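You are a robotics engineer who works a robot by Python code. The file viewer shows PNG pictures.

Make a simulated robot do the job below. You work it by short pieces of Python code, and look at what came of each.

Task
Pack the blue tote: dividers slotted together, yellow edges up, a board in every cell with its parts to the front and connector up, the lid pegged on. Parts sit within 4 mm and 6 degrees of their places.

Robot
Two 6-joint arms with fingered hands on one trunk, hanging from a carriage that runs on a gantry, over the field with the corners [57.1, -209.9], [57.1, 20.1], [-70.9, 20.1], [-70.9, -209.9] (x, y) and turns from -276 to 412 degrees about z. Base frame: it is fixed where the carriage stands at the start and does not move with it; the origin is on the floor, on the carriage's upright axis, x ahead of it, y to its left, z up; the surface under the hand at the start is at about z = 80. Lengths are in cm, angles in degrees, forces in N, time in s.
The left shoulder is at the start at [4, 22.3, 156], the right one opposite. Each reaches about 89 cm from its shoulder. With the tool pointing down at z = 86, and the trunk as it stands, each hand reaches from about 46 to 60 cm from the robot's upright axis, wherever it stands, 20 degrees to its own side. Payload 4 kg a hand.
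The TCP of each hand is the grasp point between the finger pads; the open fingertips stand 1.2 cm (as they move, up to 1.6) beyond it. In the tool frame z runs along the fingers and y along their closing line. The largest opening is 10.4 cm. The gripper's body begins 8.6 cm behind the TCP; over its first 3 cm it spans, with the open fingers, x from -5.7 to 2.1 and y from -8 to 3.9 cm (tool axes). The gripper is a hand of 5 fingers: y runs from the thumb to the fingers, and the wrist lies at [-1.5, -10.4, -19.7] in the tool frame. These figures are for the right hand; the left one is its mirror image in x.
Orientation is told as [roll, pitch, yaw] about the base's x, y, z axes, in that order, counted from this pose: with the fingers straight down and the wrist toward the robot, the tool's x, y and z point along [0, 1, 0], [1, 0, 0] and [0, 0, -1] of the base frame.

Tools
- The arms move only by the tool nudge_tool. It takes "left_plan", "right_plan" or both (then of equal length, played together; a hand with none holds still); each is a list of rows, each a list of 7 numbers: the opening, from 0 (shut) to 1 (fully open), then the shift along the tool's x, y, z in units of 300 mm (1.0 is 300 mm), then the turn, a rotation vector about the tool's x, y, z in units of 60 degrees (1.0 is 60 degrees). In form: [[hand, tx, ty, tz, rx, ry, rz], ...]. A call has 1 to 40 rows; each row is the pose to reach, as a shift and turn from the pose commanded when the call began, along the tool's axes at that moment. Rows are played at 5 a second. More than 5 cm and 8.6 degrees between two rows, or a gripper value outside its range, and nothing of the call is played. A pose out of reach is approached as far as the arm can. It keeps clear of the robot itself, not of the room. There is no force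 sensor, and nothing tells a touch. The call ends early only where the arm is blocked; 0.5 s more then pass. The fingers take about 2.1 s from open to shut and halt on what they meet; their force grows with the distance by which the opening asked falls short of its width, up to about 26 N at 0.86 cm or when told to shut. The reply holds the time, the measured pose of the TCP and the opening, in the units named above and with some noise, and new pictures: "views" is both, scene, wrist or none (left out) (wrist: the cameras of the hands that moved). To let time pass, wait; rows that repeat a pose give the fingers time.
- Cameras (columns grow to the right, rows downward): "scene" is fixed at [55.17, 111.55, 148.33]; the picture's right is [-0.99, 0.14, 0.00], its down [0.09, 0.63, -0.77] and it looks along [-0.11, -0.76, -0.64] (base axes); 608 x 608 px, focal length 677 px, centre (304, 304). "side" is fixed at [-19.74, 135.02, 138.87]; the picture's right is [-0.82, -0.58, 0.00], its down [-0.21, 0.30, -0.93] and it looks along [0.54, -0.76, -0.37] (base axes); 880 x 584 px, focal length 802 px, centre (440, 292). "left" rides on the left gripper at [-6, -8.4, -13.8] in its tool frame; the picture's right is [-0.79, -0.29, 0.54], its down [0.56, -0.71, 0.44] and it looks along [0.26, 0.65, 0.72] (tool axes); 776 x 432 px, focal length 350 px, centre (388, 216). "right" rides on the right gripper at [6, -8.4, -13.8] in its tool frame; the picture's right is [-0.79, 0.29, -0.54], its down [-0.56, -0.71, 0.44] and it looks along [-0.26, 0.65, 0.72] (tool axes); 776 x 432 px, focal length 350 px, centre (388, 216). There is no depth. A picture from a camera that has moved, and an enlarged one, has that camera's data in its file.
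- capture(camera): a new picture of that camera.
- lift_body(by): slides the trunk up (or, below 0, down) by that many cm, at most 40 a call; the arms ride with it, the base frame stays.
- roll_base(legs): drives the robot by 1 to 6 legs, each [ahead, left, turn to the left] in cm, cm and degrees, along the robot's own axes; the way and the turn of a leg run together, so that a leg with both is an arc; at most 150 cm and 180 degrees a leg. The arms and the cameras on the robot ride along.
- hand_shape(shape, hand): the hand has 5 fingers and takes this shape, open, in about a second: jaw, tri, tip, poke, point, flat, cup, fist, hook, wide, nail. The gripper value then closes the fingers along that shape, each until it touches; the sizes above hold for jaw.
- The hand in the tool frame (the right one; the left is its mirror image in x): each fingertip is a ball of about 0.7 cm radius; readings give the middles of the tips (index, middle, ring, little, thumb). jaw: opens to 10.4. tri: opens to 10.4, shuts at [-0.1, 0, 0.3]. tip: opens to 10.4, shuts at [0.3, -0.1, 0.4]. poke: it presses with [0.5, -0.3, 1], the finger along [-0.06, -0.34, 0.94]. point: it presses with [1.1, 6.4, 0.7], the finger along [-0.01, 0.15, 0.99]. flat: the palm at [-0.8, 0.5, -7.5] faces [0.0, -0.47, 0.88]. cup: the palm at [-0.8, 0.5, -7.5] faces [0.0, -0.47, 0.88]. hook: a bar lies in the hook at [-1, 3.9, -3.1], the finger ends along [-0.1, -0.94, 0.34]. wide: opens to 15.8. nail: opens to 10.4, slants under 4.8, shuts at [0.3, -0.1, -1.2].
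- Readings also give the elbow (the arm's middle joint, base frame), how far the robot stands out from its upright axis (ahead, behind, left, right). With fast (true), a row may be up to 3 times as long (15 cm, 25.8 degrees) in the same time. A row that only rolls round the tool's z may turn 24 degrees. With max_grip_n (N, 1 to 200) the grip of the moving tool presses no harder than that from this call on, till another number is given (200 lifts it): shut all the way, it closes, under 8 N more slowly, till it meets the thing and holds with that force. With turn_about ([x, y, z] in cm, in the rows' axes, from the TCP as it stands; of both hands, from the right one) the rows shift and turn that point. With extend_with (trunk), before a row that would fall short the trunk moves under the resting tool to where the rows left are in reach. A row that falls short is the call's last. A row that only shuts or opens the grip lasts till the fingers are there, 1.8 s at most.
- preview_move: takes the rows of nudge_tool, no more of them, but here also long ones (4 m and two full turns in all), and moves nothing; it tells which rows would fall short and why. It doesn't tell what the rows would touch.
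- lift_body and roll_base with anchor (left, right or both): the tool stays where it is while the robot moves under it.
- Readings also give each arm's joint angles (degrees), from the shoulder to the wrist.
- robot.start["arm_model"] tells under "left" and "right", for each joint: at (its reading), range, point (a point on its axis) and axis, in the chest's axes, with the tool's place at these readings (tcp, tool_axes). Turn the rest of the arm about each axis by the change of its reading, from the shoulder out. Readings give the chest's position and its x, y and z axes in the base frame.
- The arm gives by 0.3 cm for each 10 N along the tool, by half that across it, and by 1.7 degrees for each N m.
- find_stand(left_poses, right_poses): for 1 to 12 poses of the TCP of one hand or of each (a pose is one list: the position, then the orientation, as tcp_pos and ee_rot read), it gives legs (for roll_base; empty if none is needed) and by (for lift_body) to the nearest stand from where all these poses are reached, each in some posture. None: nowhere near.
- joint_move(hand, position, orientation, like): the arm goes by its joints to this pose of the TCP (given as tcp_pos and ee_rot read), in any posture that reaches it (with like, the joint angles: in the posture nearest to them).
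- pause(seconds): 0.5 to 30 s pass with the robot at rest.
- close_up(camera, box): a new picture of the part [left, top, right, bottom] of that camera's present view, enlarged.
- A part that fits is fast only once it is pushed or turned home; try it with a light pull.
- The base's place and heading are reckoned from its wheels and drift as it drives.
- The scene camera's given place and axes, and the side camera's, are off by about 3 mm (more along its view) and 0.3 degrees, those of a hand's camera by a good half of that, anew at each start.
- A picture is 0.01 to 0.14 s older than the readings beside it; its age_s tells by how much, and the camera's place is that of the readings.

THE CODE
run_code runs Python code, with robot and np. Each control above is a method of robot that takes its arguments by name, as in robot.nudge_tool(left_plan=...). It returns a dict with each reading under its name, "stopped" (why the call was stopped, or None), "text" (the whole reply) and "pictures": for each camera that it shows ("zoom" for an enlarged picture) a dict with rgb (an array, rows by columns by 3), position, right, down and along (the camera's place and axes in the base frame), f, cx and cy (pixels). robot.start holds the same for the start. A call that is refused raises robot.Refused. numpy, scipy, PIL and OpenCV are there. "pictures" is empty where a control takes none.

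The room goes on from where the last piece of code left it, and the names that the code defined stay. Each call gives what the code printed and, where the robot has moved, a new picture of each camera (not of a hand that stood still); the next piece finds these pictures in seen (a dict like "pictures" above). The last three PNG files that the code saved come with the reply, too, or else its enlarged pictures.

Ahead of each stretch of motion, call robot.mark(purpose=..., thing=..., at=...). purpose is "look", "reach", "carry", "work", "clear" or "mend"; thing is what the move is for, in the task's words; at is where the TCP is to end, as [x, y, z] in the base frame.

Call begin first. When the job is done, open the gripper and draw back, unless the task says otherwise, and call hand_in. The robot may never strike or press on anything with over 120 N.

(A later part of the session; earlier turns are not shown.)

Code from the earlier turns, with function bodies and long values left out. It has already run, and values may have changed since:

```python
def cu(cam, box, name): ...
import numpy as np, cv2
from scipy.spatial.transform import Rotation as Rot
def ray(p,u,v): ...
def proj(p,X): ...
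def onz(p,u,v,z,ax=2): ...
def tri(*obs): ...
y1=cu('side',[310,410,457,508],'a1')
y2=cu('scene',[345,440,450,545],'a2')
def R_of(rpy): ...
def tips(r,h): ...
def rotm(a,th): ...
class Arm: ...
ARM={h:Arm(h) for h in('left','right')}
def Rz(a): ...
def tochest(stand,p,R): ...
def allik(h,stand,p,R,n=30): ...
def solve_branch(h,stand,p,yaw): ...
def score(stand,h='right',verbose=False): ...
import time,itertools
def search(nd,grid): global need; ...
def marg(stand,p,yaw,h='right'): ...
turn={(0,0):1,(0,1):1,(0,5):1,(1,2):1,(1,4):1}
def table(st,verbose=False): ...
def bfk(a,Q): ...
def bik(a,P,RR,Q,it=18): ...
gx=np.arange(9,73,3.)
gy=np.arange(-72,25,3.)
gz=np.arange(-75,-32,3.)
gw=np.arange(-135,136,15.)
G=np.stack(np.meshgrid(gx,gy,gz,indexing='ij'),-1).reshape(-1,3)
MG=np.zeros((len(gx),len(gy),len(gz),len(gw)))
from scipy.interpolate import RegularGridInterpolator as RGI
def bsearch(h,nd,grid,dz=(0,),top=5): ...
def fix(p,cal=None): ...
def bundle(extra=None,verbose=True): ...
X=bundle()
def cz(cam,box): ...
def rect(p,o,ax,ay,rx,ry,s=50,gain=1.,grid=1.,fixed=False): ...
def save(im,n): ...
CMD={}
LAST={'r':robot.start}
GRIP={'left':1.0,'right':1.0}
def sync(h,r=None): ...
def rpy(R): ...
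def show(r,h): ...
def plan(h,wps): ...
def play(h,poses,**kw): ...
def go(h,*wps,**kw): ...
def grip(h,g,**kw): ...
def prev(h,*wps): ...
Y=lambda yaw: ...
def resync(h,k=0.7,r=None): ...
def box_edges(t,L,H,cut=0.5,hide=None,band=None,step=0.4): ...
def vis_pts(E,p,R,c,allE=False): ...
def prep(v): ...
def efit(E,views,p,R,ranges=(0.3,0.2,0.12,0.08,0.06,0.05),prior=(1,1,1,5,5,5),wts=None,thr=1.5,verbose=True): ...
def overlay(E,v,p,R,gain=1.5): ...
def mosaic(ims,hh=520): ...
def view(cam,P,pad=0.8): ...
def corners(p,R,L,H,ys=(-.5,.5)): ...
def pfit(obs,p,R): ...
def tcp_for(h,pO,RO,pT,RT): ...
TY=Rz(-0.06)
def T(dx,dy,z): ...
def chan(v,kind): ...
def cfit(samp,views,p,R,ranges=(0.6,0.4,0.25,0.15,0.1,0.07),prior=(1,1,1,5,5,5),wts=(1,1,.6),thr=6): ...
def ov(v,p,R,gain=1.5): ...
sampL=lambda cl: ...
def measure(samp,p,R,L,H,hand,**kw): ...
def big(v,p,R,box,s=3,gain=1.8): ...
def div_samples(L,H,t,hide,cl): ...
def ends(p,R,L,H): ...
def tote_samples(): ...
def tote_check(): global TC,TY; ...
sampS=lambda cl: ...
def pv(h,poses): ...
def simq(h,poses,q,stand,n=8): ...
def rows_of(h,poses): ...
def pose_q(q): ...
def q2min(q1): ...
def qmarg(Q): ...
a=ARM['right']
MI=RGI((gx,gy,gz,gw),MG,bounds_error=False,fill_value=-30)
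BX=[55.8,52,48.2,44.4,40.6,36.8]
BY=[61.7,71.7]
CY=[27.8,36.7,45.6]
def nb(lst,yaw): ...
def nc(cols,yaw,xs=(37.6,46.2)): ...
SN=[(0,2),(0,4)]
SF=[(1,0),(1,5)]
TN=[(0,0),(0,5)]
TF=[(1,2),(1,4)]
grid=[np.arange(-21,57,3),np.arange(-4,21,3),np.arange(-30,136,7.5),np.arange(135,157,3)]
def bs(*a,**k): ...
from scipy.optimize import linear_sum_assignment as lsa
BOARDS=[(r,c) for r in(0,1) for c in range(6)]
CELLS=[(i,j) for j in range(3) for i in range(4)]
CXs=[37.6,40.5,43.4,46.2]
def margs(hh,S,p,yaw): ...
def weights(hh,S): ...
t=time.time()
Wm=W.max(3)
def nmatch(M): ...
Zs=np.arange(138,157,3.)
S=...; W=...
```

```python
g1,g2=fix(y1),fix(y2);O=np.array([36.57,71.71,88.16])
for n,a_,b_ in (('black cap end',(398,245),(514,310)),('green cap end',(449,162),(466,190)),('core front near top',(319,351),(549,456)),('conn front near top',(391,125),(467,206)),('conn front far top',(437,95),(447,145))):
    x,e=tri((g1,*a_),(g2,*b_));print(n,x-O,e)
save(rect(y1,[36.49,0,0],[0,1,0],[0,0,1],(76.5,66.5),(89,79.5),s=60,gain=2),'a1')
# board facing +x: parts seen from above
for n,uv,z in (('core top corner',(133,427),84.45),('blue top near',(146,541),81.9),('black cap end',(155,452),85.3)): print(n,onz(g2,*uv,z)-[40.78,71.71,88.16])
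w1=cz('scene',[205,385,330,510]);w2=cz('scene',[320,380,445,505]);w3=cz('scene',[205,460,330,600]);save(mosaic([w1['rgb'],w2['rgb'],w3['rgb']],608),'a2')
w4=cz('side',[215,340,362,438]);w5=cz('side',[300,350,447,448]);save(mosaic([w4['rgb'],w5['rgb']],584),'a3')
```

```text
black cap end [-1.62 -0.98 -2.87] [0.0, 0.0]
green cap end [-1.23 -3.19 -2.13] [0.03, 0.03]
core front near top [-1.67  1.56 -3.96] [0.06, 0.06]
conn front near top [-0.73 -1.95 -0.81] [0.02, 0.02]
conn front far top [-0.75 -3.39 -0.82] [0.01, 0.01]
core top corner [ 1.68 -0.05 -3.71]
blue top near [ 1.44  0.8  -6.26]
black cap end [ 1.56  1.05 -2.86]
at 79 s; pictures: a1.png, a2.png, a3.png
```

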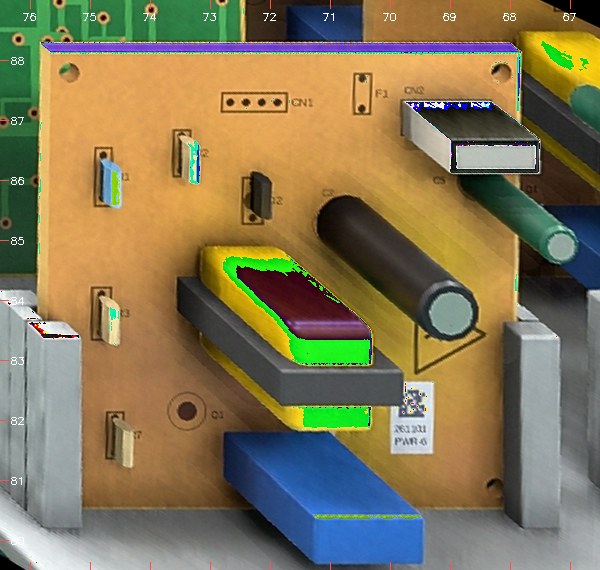

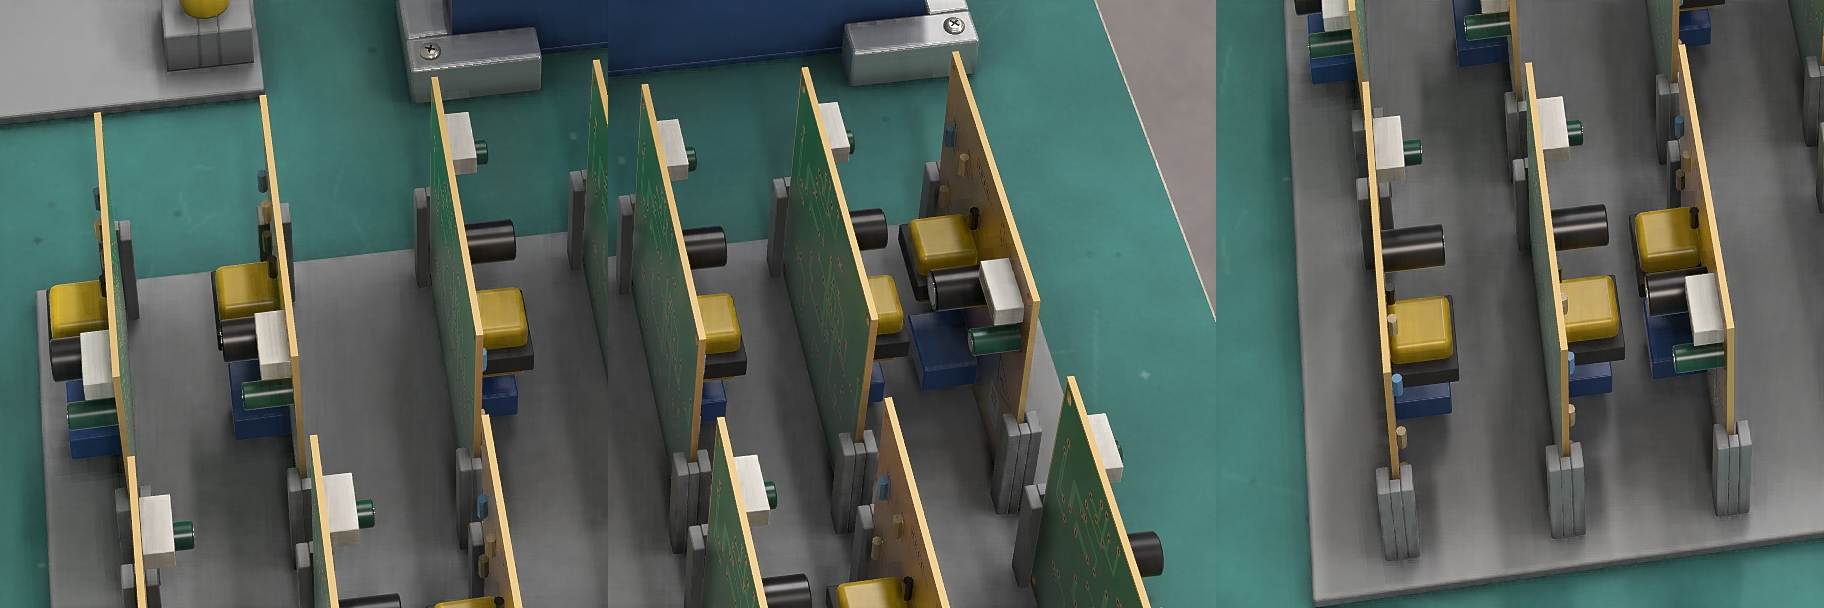

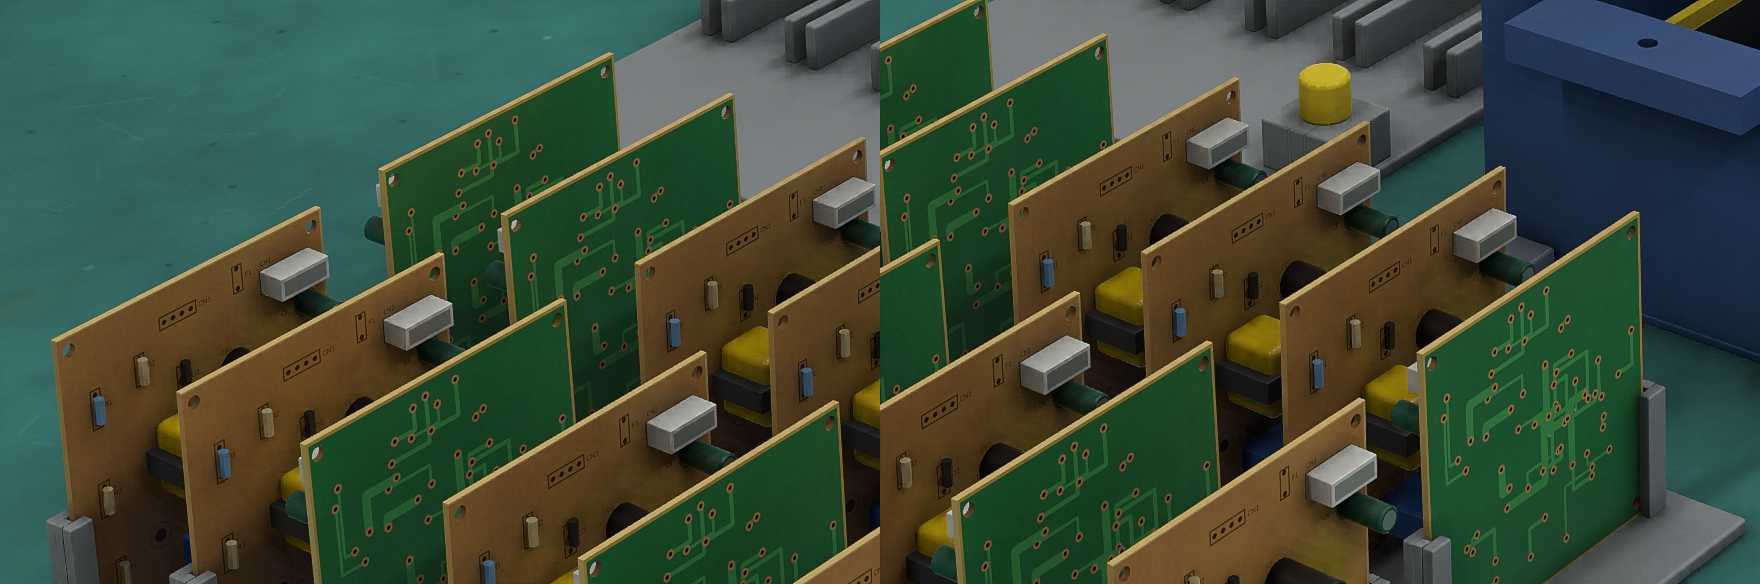

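```python
w6=cz('scene',[330,455,445,570]);save(w6['rgb'],'a1')
E_={(0,0):(w1,(98,113.5),(116.5,374)),(0,1):(w1,(263,96.5),(294,355)),(0,2):(w1,(435,78),(479,334)),(0,3):(w2,(37,85),(94,338)),(0,4):(w2,(197,68),(266,320)),(0,5):(w2,(347,52),(428,301)),
(1,0):(w3,(149,83),(171,373)),(1,1):(w3,(312,63),(348,348)),(1,2):(w3,(466,45),(515,327)),(1,4):(y2,(189,127),(290,493)),(1,5):(y2,(406.5,101),(526,460))}
BP={}
for k,(v,a_,b_) in E_.items():
    A,B=onz(fix(v),*a_,88.16),onz(fix(v),*b_,88.16);BP[k]=(A+B)/2;print(k,A,B,BP[k],round(np.linalg.norm(A-B),2))
print(proj(fix(w6),[[44.35,67.8,88.16],[44.35,75.6,88.16]]))
```

```text
(0, 0) [56.8  57.83 88.16] [56.82 65.56 88.16] [56.81 61.7  88.16] 7.73
(0, 1) [52.81 57.85 88.16] [52.84 65.6  88.16] [52.82 61.72 88.16] 7.75
(0, 2) [48.59 57.84 88.16] [48.63 65.61 88.16] [48.61 61.72 88.16] 7.77
(0, 3) [44.59 57.83 88.16] [44.62 65.6  88.16] [44.6  61.72 88.16] 7.77
(0, 4) [40.58 57.83 88.16] [40.62 65.65 88.16] [40.6  61.74 88.16] 7.82
(0, 5) [36.78 57.83 88.16] [36.8  65.64 88.16] [36.79 61.73 88.16] 7.81
(1, 0) [56.65 67.83 88.16] [56.65 75.65 88.16] [56.65 71.74 88.16] 7.82
(1, 1) [52.64 67.81 88.16] [52.64 75.6  88.16] [52.64 71.71 88.16] 7.79
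(1, 2) [48.81 67.82 88.16] [48.82 75.61 88.16] [48.81 71.71 88.16] 7.8
(1, 4) [40.79 67.83 88.16] [40.8  75.62 88.16] [40.79 71.73 88.16] 7.78
(1, 5) [36.57 67.83 88.16] [36.56 75.57 88.16] [36.56 71.7  88.16] 7.74
[[ 81.61  55.33]
 [160.21 393.73]]
at 79 s; pictures: a1.png
```

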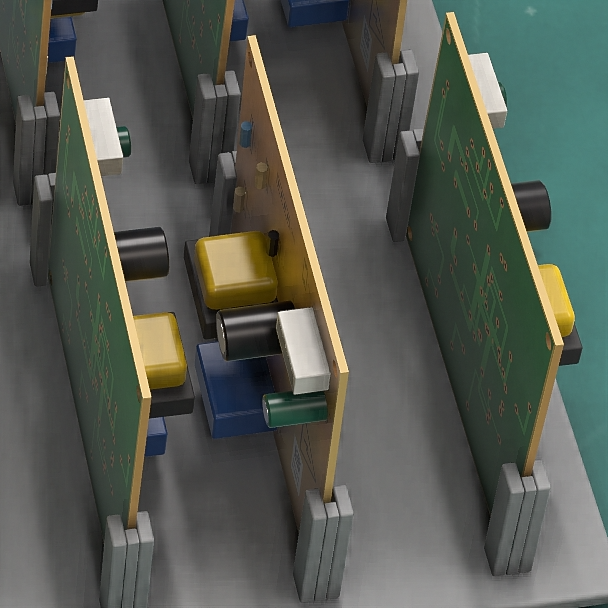

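```python
BP[(1,3)]=(onz(fix(w6),69,58,88.16)+onz(fix(w6),146,391,88.16))/2;print(BP[(1,3)])
robot.mark(purpose='clear',thing='short divider',at=[40.8,32.2,99.5])
r=robot.lift_body(by=12);print(r['left_tcp_pos'],r['right_tcp_pos'])
robot.mark(purpose='reach',thing='board',at=[36.7,63.4,113])
r=robot.roll_base(legs=[[-1,17.5,0],[0,0,89]]);print(r['text']);LAST['r']=r
```

```text
[44.61 71.67 88.16]
[40.61, 32.4, 99.3] [46.52, -36.81, 112.9]
time: 86.3
left_tcp_pos: [-31.66, 59.76, 99.52]
left_ee_rot: [3.3, -5.1, -8.3]
left_finger_gap: 0.88
left_shape: tri
left_fingertips: [[-0.59, 1.02, 0.41], [1.04, 1.14, 0.43], [2.62, -0.74, -5.64], [4.2, -1.01, -6.27], [-0.01, -1.17, 0.26]]
left_joint angles: [8.0, 26.2, 0.0, 85.8, 68.4, -95.8, -94.9]
left_elbow: [-37.96, 30.48, 122.88]
right_tcp_pos: [37.86, 62.62, 112.87]
right_ee_rot: [-0.1, 0.0, 3.8]
right_finger_gap: 10.37
right_shape: jaw
right_fingertips: [[1.16, 5.8, 0.38], [-1.01, 5.94, 0.39], [-3.12, 5.85, 0.02], [-5.54, 5.54, -1.8], [0.06, -5.94, 0.28]]
right_joint angles: [14.7, -1.0, 0.0, 97.1, -39.2, -103.6, 71.7]
right_elbow: [21.2, 32.37, 120.46]
trunk travel left (down, up): [-70.2, 9.8]
robot x, y, heading: [-0.63, 17.58, 87.1]
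stands out: [53.4, 9.4, 49.4, 44.6]
chest position: [-1.04, 17.59, 152.96]
chest axes: [[0.0415, 0.9991, 0.0], [-0.9991, 0.0415, 0.0001], [0.0001, 0.0, 1.0]]
at 86 s; pictures: scene, right, left, side
```

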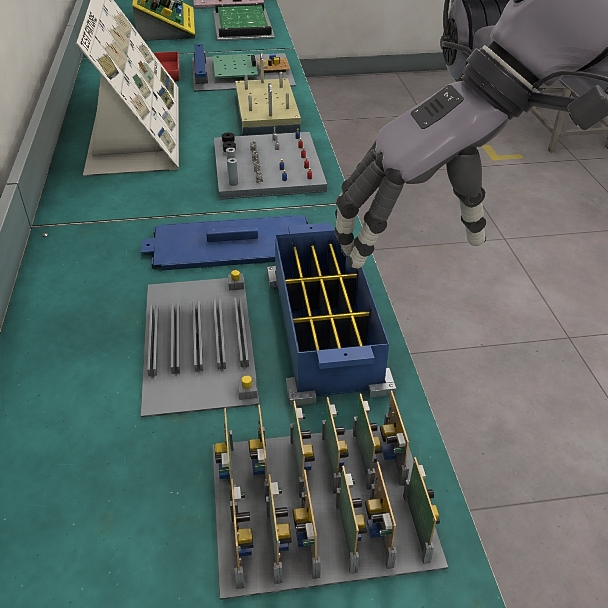

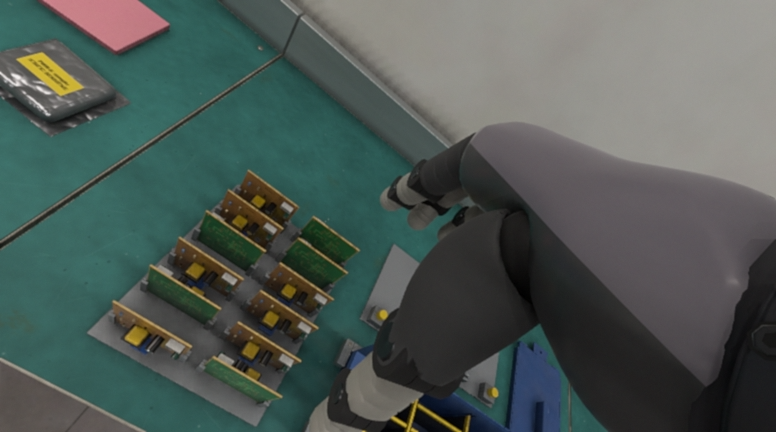

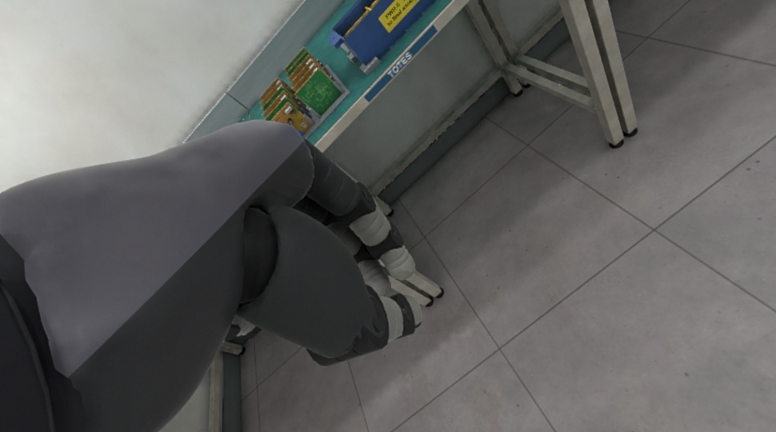

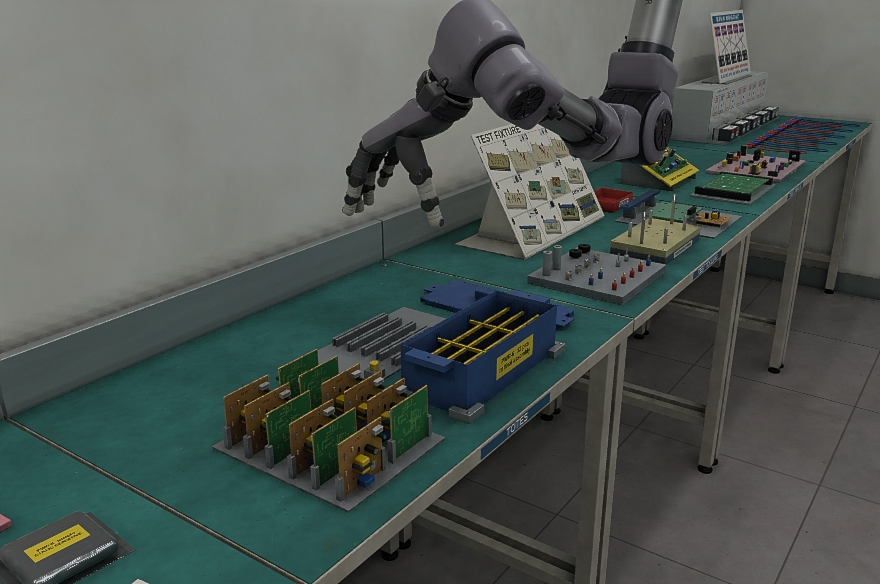

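```python
h='right'
r=robot.hand_shape(shape='tri',hand='right');LAST['r']=r;TR=tips(r,'right');print(r['right_tcp_pos'],r['right_ee_rot'],r['right_fingertips'])
v1=view('scene',TR[[0,1,4]],1.5);v2=view('side',TR[[0,1,4]],1.5);save(v1['rgb'],'a1');save(v2['rgb'],'a2')
print(proj(fix(v1),TR[[0,1,4]]),proj(fix(v2),TR[[0,1,4]]))
v3=cz('right',[70,160,520,432]);save(v3['rgb'],'a3')
for n in('rack_lh','rack_hh','b15l','b15h','b05l','peg_h','peg_l'): print(n,proj(fix(v3),X[n]))
print(proj(fix(v3),[[56.65,75.62,88.16],[56.8,57.83,88.16]]))
```

```text
[37.91, 62.59, 112.88] [-0.1, 0.0, 3.7] [[1.16, 5.8, 0.38], [-1.01, 5.94, 0.39], [-2.56, -0.83, -5.1], [-4.18, -0.96, -5.6], [0.06, -5.94, 0.28]]
[[ 91.07 348.51]
 [ 61.17 296.09]
 [546.05 260.39]] [[182.02 269.93]
 [240.77 244.91]
 [699.77 337.96]]
rack_lh [ 64.86 273.27]
rack_hh [302.06  40.99]
b15l [229.04 295.96]
b15h [107.07 222.89]
b05l [371.01 375.82]
peg_h [532.61 245.92]
peg_l [709.04 371.08]
[[319.72  16.51]
 [494.21 144.16]]
at 87 s; pictures: scene, side, a1.png, a2.png, a3.png
```

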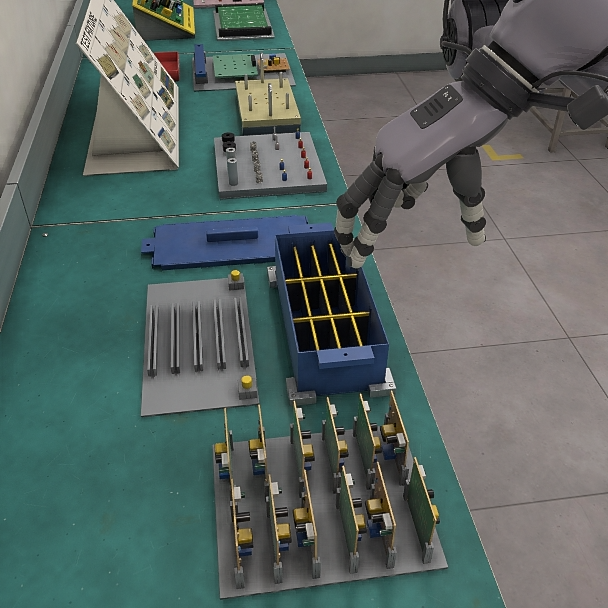

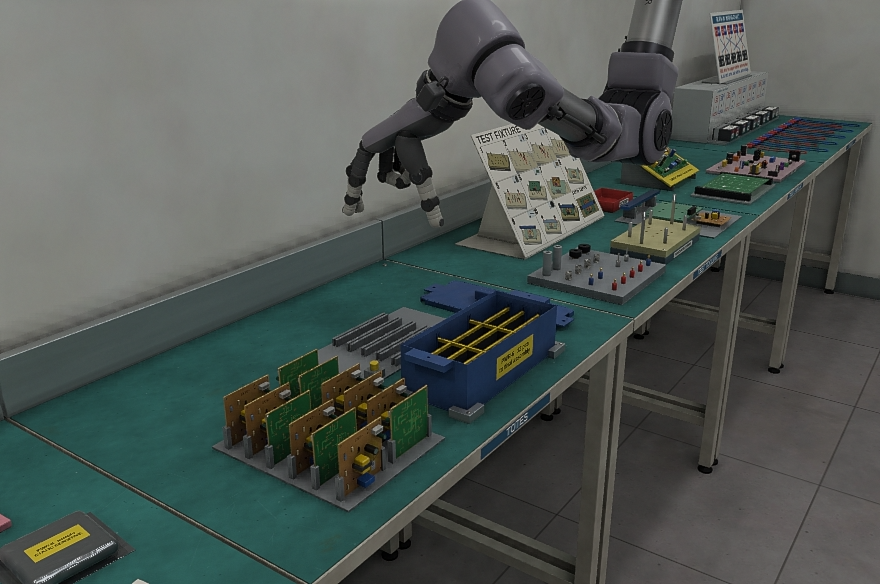

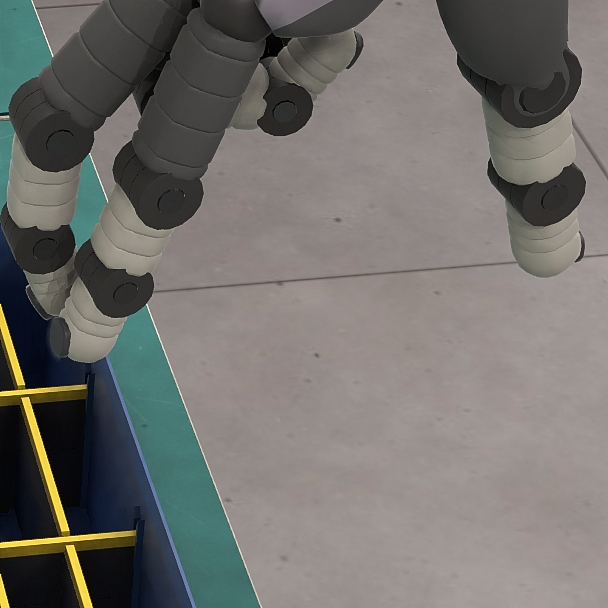

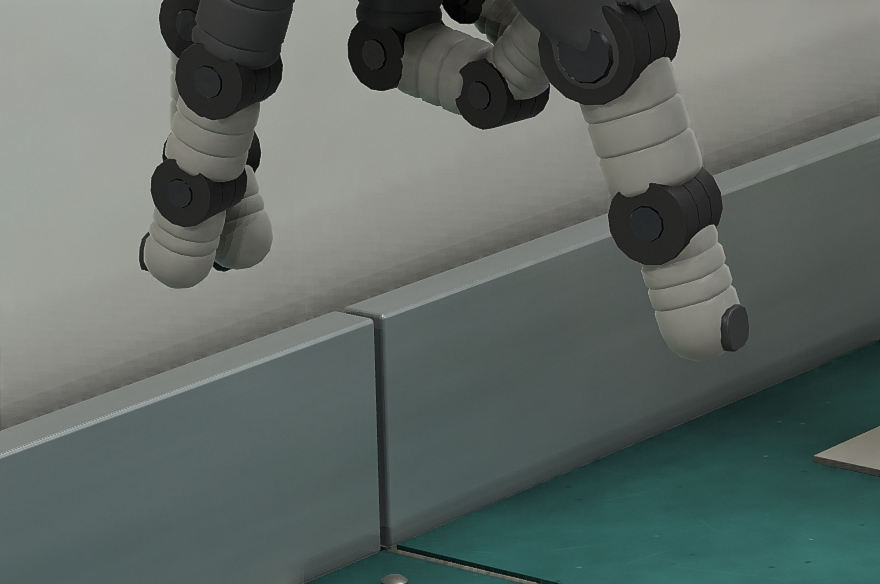

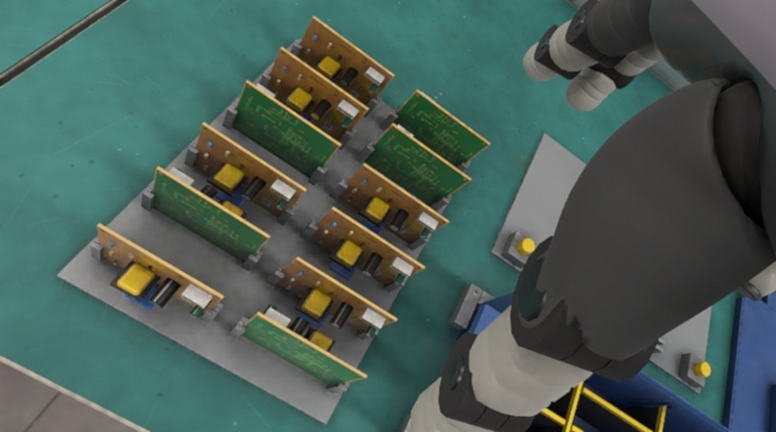

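```python
for i,a_,b_ in((0,(85,334),(179,256)),(4,(544,244),(696,321))):
    x,e=tri((fix(v1),*a_),(fix(v2),*b_));print(x-TR[i],e)
v4=cz('left',[240,0,460,130]);save(v4['rgb'],'a1')
for n in('rack_lh','b15l','b15h','b05l','screw_lh','rim_lh','ear_lh'): print(n,proj(fix(v4),X[n]))
```

```text
[ 0.14 -0.13  0.28] [0.05, 0.05]
[ 0.1  -0.07  0.36] [0.06, 0.06]
rack_lh [185.53 514.35]
b15l [176.38 336.59]
b15h [ 98.98 421.23]
b05l [278.68 221.1 ]
screw_lh [431.66 225.4 ]
rim_lh [362.69 129.81]
ear_lh [329.24 148.66]
at 87 s; pictures: a1.png
```

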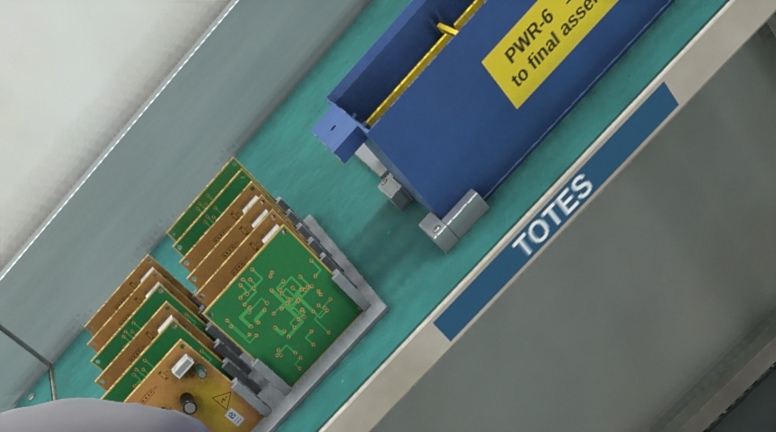

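```python
OFF=np.array([0.12,-0.1,0.3])
def wpos(r,h): return np.array(r[h+'_tcp_pos'])+OFF
def sync(h,r=None):
    r=r or LAST['r'];CMD[h]=[wpos(r,h),R_of(r[h+'_ee_rot'])]
def resync(h,k=0.7,r=None):
    r=r or LAST['r'];p,R=CMD[h]
    CMD[h]=[p+k*(wpos(r,h)-p),R@Rot.from_rotvec(0.5*k*Rot.from_matrix(R.T@R_of(r[h+'_ee_rot'])).as_rotvec()).as_matrix()]
def wtips(r,h): return tips(r,h)+OFF
def show(r,h):
    LAST['r']=r
    print('t',r['time'],r['stopped'] or '','pos',wpos(r,h),'rot',r[h+'_ee_rot'],'gap',r[h+'_finger_gap'],'chest',r['chest position'][2],'| cmd',CMD[h][0],rpy(CMD[h][1]).round(1),'q',r[h+'_joint angles'])
def play(h,poses,**kw):
    for i in range(0,len(poses),40):
        ch=poses[i:i+40]
        r=robot.nudge_tool(**{h+'_plan':rows_of(h,ch)},**kw)
        CMD[h]=[ch[-1][0].copy(),ch[-1][1].copy()];GRIP[h]=ch[-1][2]
        show(r,h)
        if r['stopped'] or 'out of reach' in r['text'] or np.linalg.norm(wpos(r,h)-CMD[h][0])>0.8:
            print('!!',r['text']);sync(h,r);raise RuntimeError('move fell short')
    return r
def check(h,*wps):
    ps=plan(h,wps);k=int(np.ceil(len(ps)/40));ps=ps[::-1][::k][::-1]
    t=robot.preview_move(**{h+'_plan':rows_of(h,ps)})['text'].split('\n')[0]
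    if 'every row' not in t: raise RuntimeError(t)
def gos(h,*wps,**kw): check(h,*wps);return go(h,*wps,**kw)
def mark(purpose,thing,at): robot.mark(purpose=purpose,thing=thing,at=(np.array(at)-OFF).round(2).tolist())
sync(h);RB=R_of([0,-3,3]);
k=(0,4);P=BP[k]
mark('reach','board',P+[0,0,-.1])
r=gos(h,dict(p=P+[0,0,7],R=RB,g=0.13,v=2.6,r=2),dict(p=P+[0,0,2.0],v=2));TR=wtips(r,h);print(r['right_fingertips'])
v1=view('scene',np.r_[TR[[0,1,4]],[P]],2.5);v2=view('side',np.r_[TR[[0,1,4]],[P]],2.5)
def dots(v,Ps,rad=0.72,gain=1.4):
    im=np.clip(v['rgb']*gain,0,255).astype(np.uint8).copy();f=fix(v)
    for Q in np.atleast_2d(Ps):
        u=proj(f,Q);cv2.circle(im,(int((u[0]-.5)*16),int((u[1]-.5)*16)),int(16*rad*f['f']/np.linalg.norm(Q-f['position'])),(255,0,0),1,cv2.LINE_AA,4)
    return im
save(mosaic([dots(v1,TR[[0,1,4]]),dots(v2,TR[[0,1,4]])],584),'a1')
```

```text
t 90.1  pos [40.73 62.05 90.32] rot [0.4, -3.0, 3.2] gap 1.29 chest 152.96 | cmd [40.6  61.74 90.16] [-0. -3.  3.] q [12.9, 1.5, 0.0, 53.8, -41.8, -68.0, 100.9]
[[0.7, 1.35, 0.45], [-1.03, 1.43, 0.4], [-2.68, -0.73, -5.5], [-4.25, -0.98, -6.22], [0.01, -1.52, 0.21]]
at 90 s; pictures: scene, right, side, a1.png
```

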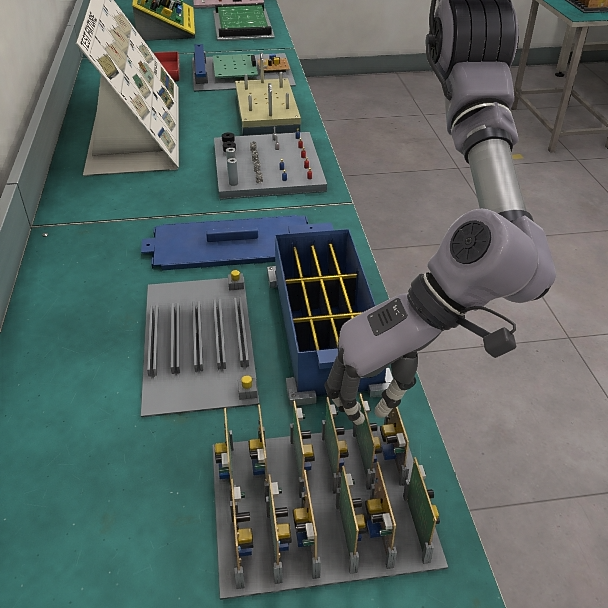

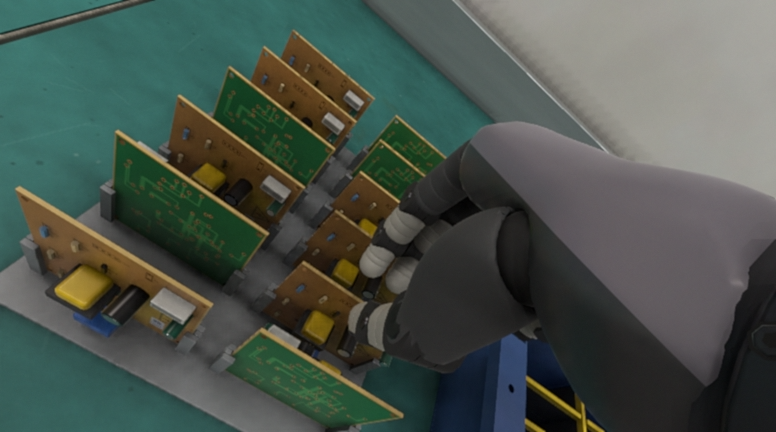

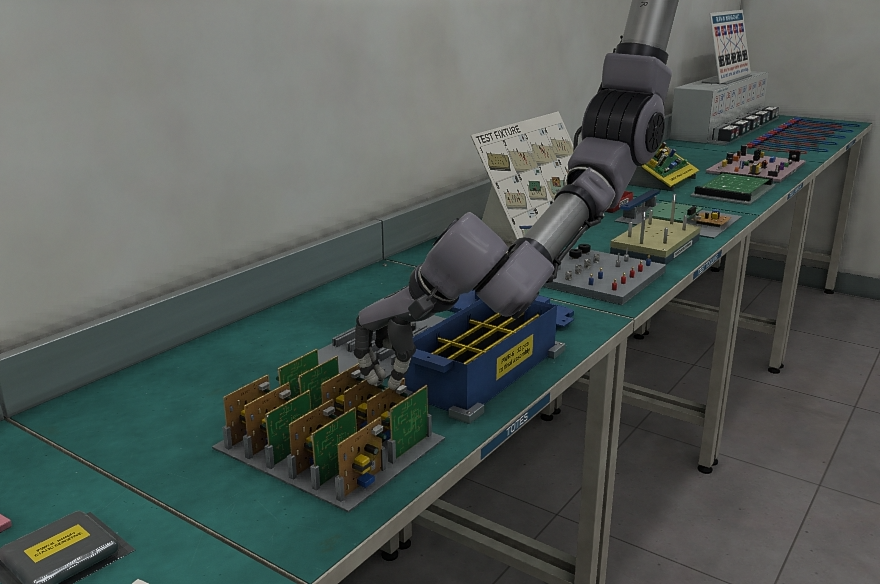

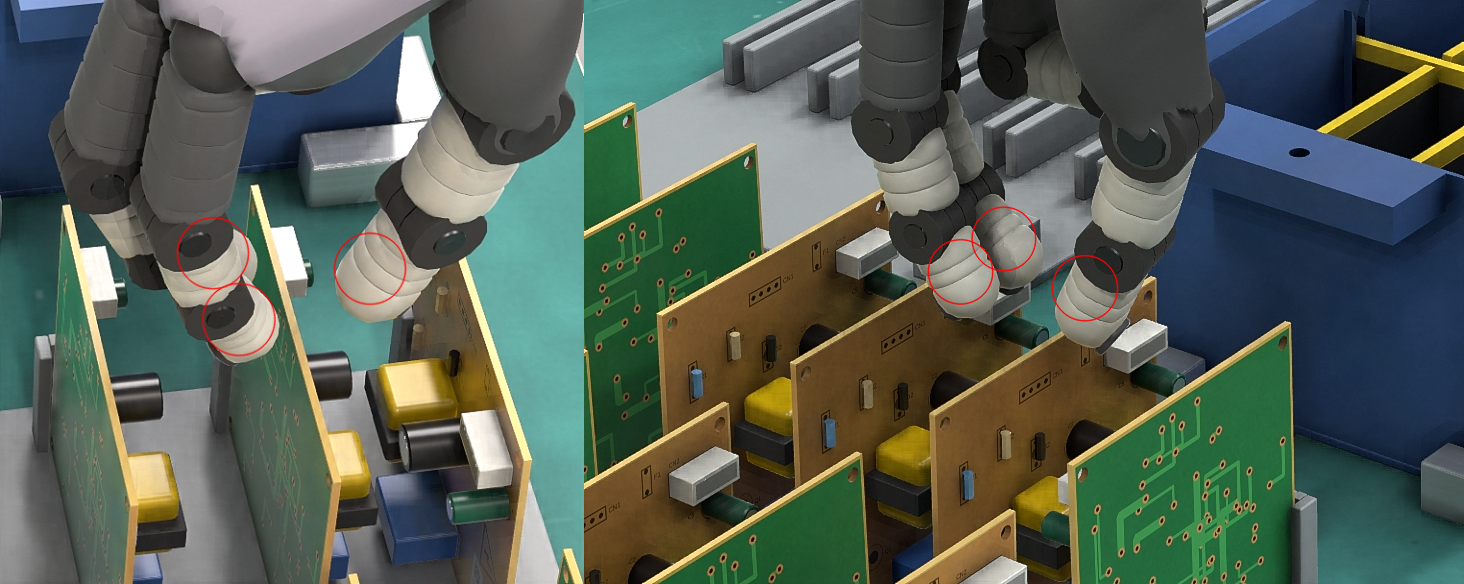

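```python
def camT(p):
    B=np.array([p['right'],p['down'],p['along']],float).T;u,_,vt=np.linalg.svd(B);return np.array(p['position'],float),u@vt
MOUNT={}
for hh in('left','right'):
    c,B=camT(robot.start['pictures'][hh]);R=R_of(robot.start[hh+'_ee_rot']);MOUNT[hh]=(R.T@(c-robot.start[hh+'_tcp_pos']),R.T@B)
print(MOUNT)
def now(hh):
    c,B=camT(robot.capture(camera=hh)['pictures'][hh]);R=B@MOUNT[hh][1].T;return c-R@MOUNT[hh][0]+OFF,R
for i in range(3): p_,R_=now(h);print(p_,rpy(R_))
TR=p_+np.array(r['right_fingertips'])@R_.T
for i,a_,b_ in ((0,(243*608/584,328*608/584),(964-584,285)),(4,(371*608/584,286*608/584),(1091-584,314))):
    x,e=tri((fix(v1),*a_),(fix(v2),*b_));print(x,x-TR[i],e)
v3=cz('right',[0,20,420,432]);save(v3['rgb'],'a1')
f=fix(v3);f['position']=f['position']+OFF
print(proj(f,[X['b15l'],X['b15h'],X['b05l'],X['b14h'],[56.65,75.62,88.16],[36.8,65.62,88.16]]))
```

```text
{'left': (array([ -5.96,  -8.35, -13.82]), array([[-0.79,  0.56,  0.26],
       [-0.29, -0.71,  0.65],
       [ 0.54,  0.43,  0.72]])), 'right': (array([  5.85,  -8.27, -13.81]), array([[-0.79, -0.56, -0.26],
       [ 0.29, -0.71,  0.65],
       [-0.54,  0.43,  0.72]]))}
[40.59 62.22 90.23] [ 0.51 -3.05  3.33]
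[40.59 62.22 90.23] [ 0.51 -3.05  3.33]
[40.59 62.22 90.23] [ 0.51 -3.05  3.33]
[41.96 62.83 89.66] [ 0.05 -0.17 -0.2 ] [0.01, 0.01]
[39.14 61.89 89.39] [ 0.05 -0.25 -0.55] [0.01, 0.01]
[[224.49 301.23]
 [ 28.34 179.76]
 [420.71 415.75]
 [128.58 122.12]
 [309.7   15.46]
 [275.47 325.26]]
at 90 s; pictures: a1.png
```

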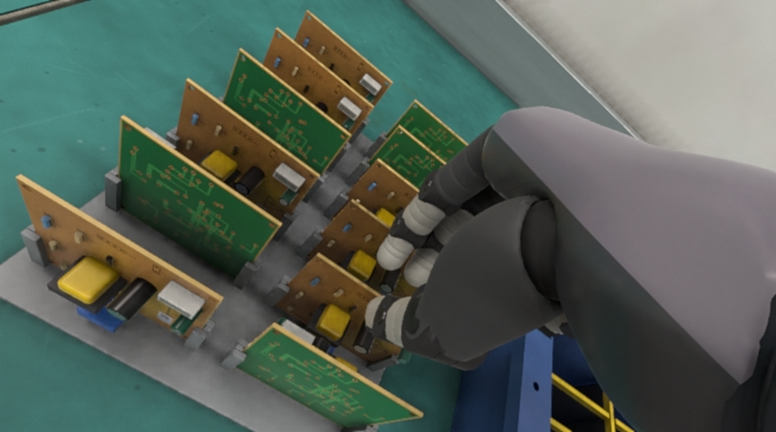

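```python
OFF=np.array([0.12,-0.2,-0.1]);CMD[h][0]=CMD[h][0]+[0,-0.1,-0.4];resync(h,0.7)
GO=np.array([0.03,0.1,-0.08])
go(h,dict(p=P+GO,R=RB,v=1.0))
r=grip(h,0.0);print(r['right_fingertips'])
v1=view('scene',[P+[0,0,1]],4.5);v2=view('side',[P+[0,0,1]],4.5);save(mosaic([v1['rgb'],v2['rgb']],584),'a1')
```

```text
t 91.3  pos [40.65 61.78 88.12] rot [0.2, -2.9, 3.2] gap 1.3 chest 152.96 | cmd [40.63 61.84 88.08] [-0. -3.  3.] q [14.0, 1.4, 0.0, 48.6, -43.1, -65.1, 103.8]
t 92.4  pos [40.68 61.78 88.1 ] rot [0.3, -3.0, 3.1] gap 0.0 chest 152.96 | cmd [40.63 61.84 88.08] [-0. -3.  3.] q [14.0, 1.4, 0.0, 48.6, -43.1, -65.0, 103.9]
[[0.63, 0.62, 0.44], [-1.04, 0.65, 0.35], [-2.64, -0.65, -5.71], [-4.15, -0.91, -6.36], [-0.02, -0.49, 0.29]]
at 92 s; pictures: scene, right, side, a1.png
```

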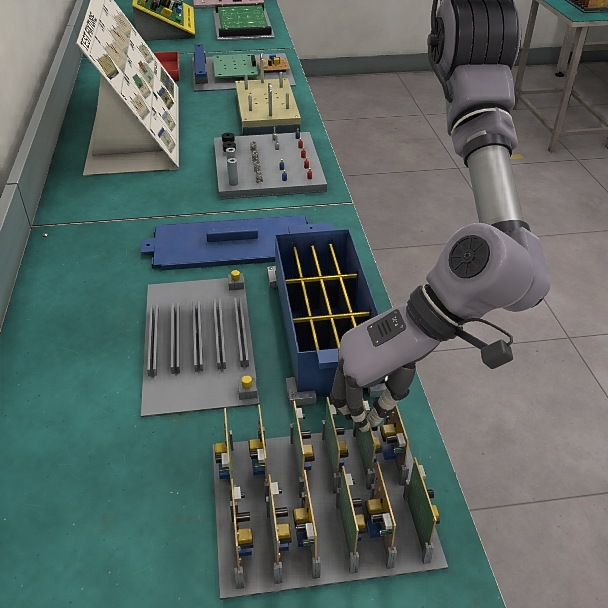

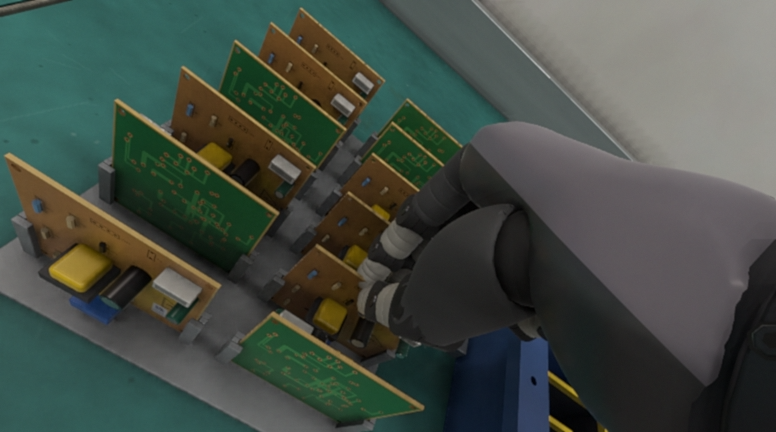

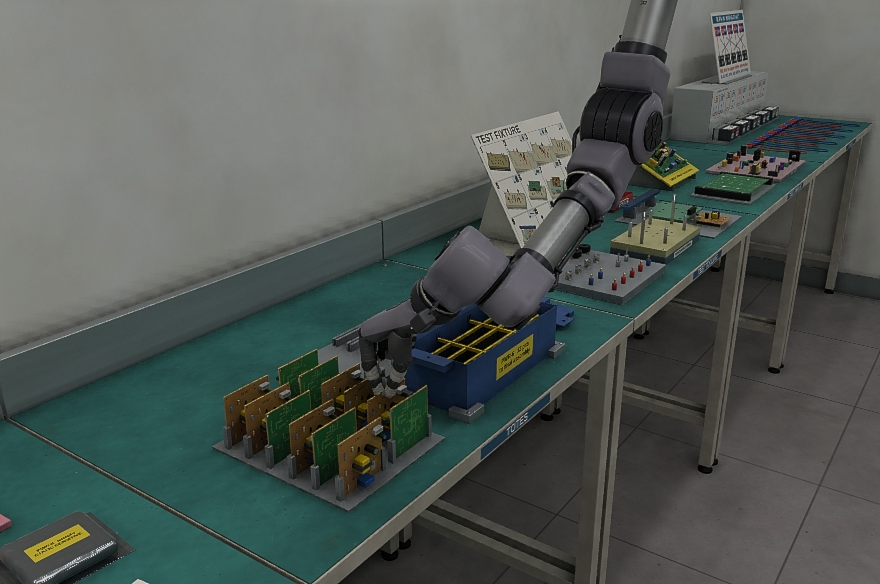

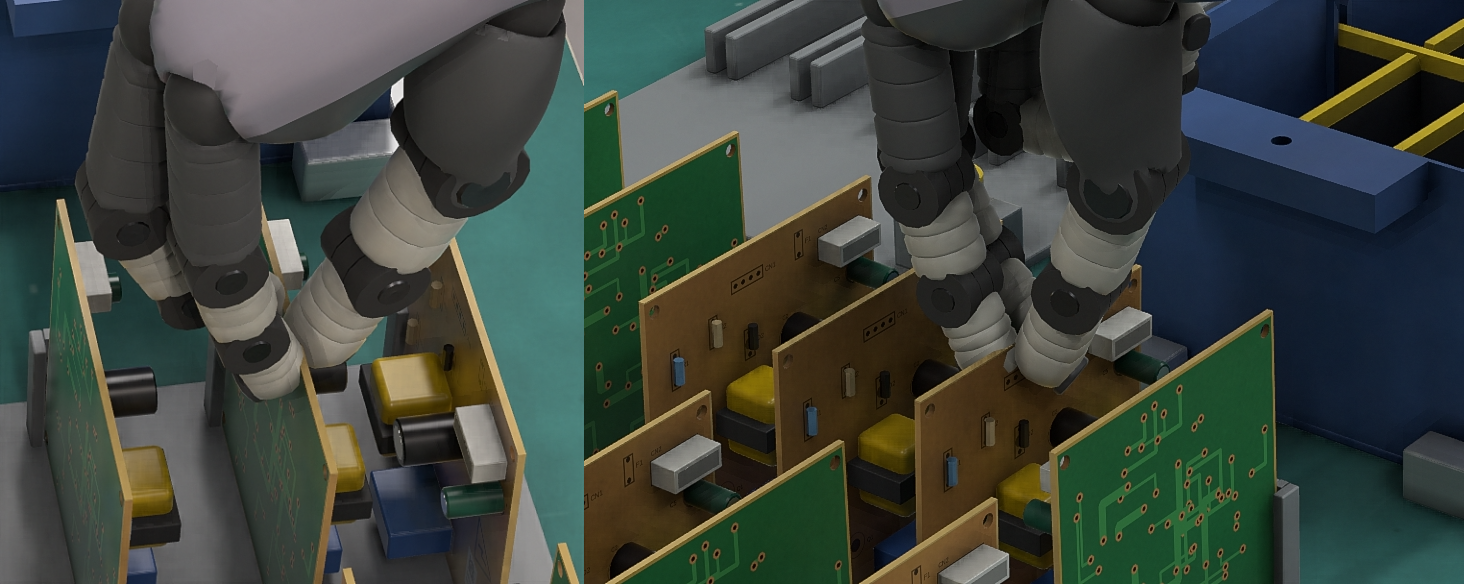

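```python
BL,BH,BT=7.8,7.68,0.16
_chan=chan
def chan(v,kind):
    if kind!='brd': return _chan(v,kind)
    if 'ch_brd' not in v:
        a=cv2.GaussianBlur(v['rgb'].astype(np.float32),(0,0),0.7);r_,g_,b_=a[...,0],a[...,1],a[...,2]
        warm=np.clip((r_-b_*1.15-3)/(r_*0.25+4),0,1);green=np.clip((g_-b_*1.25-2)/(g_*0.15+3),0,1)
        yel=np.clip((g_/(r_+1)-0.68)/0.08,0,1)*np.clip((0.42-b_/(r_+1))/0.08,0,1)*(r_>g_*0.9)
        v['ch_brd']=cv2.GaussianBlur((100*np.maximum(warm,green)*(1-yel)).astype(np.float32),(0,0),0.6)
    return v['ch_brd']
def sampB(cl):
    L,H,t=BL,BH,BT;s=1 if cl[0]>0 else -1;u=1 if cl[1]>0 else -1;o=[]
    for y in np.arange(-L/2+.2,L/2-.19,0.15):
        if abs(y)>1.5: o.append(([-s*t/2,y,0],[0,1,0],[0,y,-1],'brd'))
        if s>0 or abs(y+.4)>2.2: o.append(([s*t/2,y,-H],[0,1,0],[0,y,-H+1],'brd'))
    for z in np.arange(-H+.2,-.19,0.15):
        o.append(([-s*t/2,u*L/2,z],[0,0,1],[0,u*(L/2-1),z],'brd'))
        if s>0 or z<-3: o.append(([s*t/2,-u*L/2,z],[0,0,1],[0,-u*(L/2-1.5),z],'brd'))
    return o
CDX=[-4.33,-1.44,1.44,4.33];CDY=[-8.82,0,8.82]
def cellp(i,j,z,gap=0.35): return T(CDX[i]-1.29+gap+1.68,CDY[j],z)
def measB(p,R,**kw):
    V=[view(c,corners(p,R,BL,BH),1.5) for c in('scene','side')]
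    p,R=cfit(sampB,V,p,R,wts=(1,1),**kw);save(mosaic([ov(v,p,R) for v in V],584),'a1');ends(p,R,BL,BH);return p,R,V
cell=(1,0);pO,RO=P.copy(),Rot.from_euler('xyz',[0,2.5,0],degrees=True).as_matrix()
pT=cellp(*cell,96.8);mark('carry','board',cellp(*cell,88.1))
w=tcp_for(h,pO,RO,pT,TY);p=CMD[h][0]
r=gos(h,dict(p=p+[0,0,3.8],v=1.3,r=0.8),dict(p=p+[0,0,9.3],v=2.5,r=2.5),dict(w,v=4));print(r['right_fingertips'])
pD,RD,V=measB(pT,TY,ranges=(.7,.5,.35,.25,.15,.1,.07));print(pT)
save(mosaic([np.repeat(chan(v,'brd')[...,None]*2.5,3,2).astype(np.uint8) for v in V],400),'a2')
```

```text
t 96.0  pos [40.37 27.79 96.92] rot [-0.1, -5.7, 2.7] gap 0.0 chest 152.96 | cmd [40.49 28.   96.72] [-0.1 -5.5  2.9] q [-47.2, 4.6, 0.0, 112.0, -42.8, -69.6, 105.6]
[[0.63, 0.62, 0.44], [-1.04, 0.65, 0.35], [-2.72, -0.38, -6.63], [-4.36, -0.72, -7.12], [0.01, -0.48, 0.23]]
fit [40.45 27.84 96.97] rpy [-0.22 -0.67 -0.4 ] [(100, 0.016), (105, 0.011)]
bottom ends [40.51 23.91 89.31] [40.57 31.71 89.28]
[40.45 27.9  96.8 ]
at 96 s; pictures: scene, right, side, a1.png, a2.png
```

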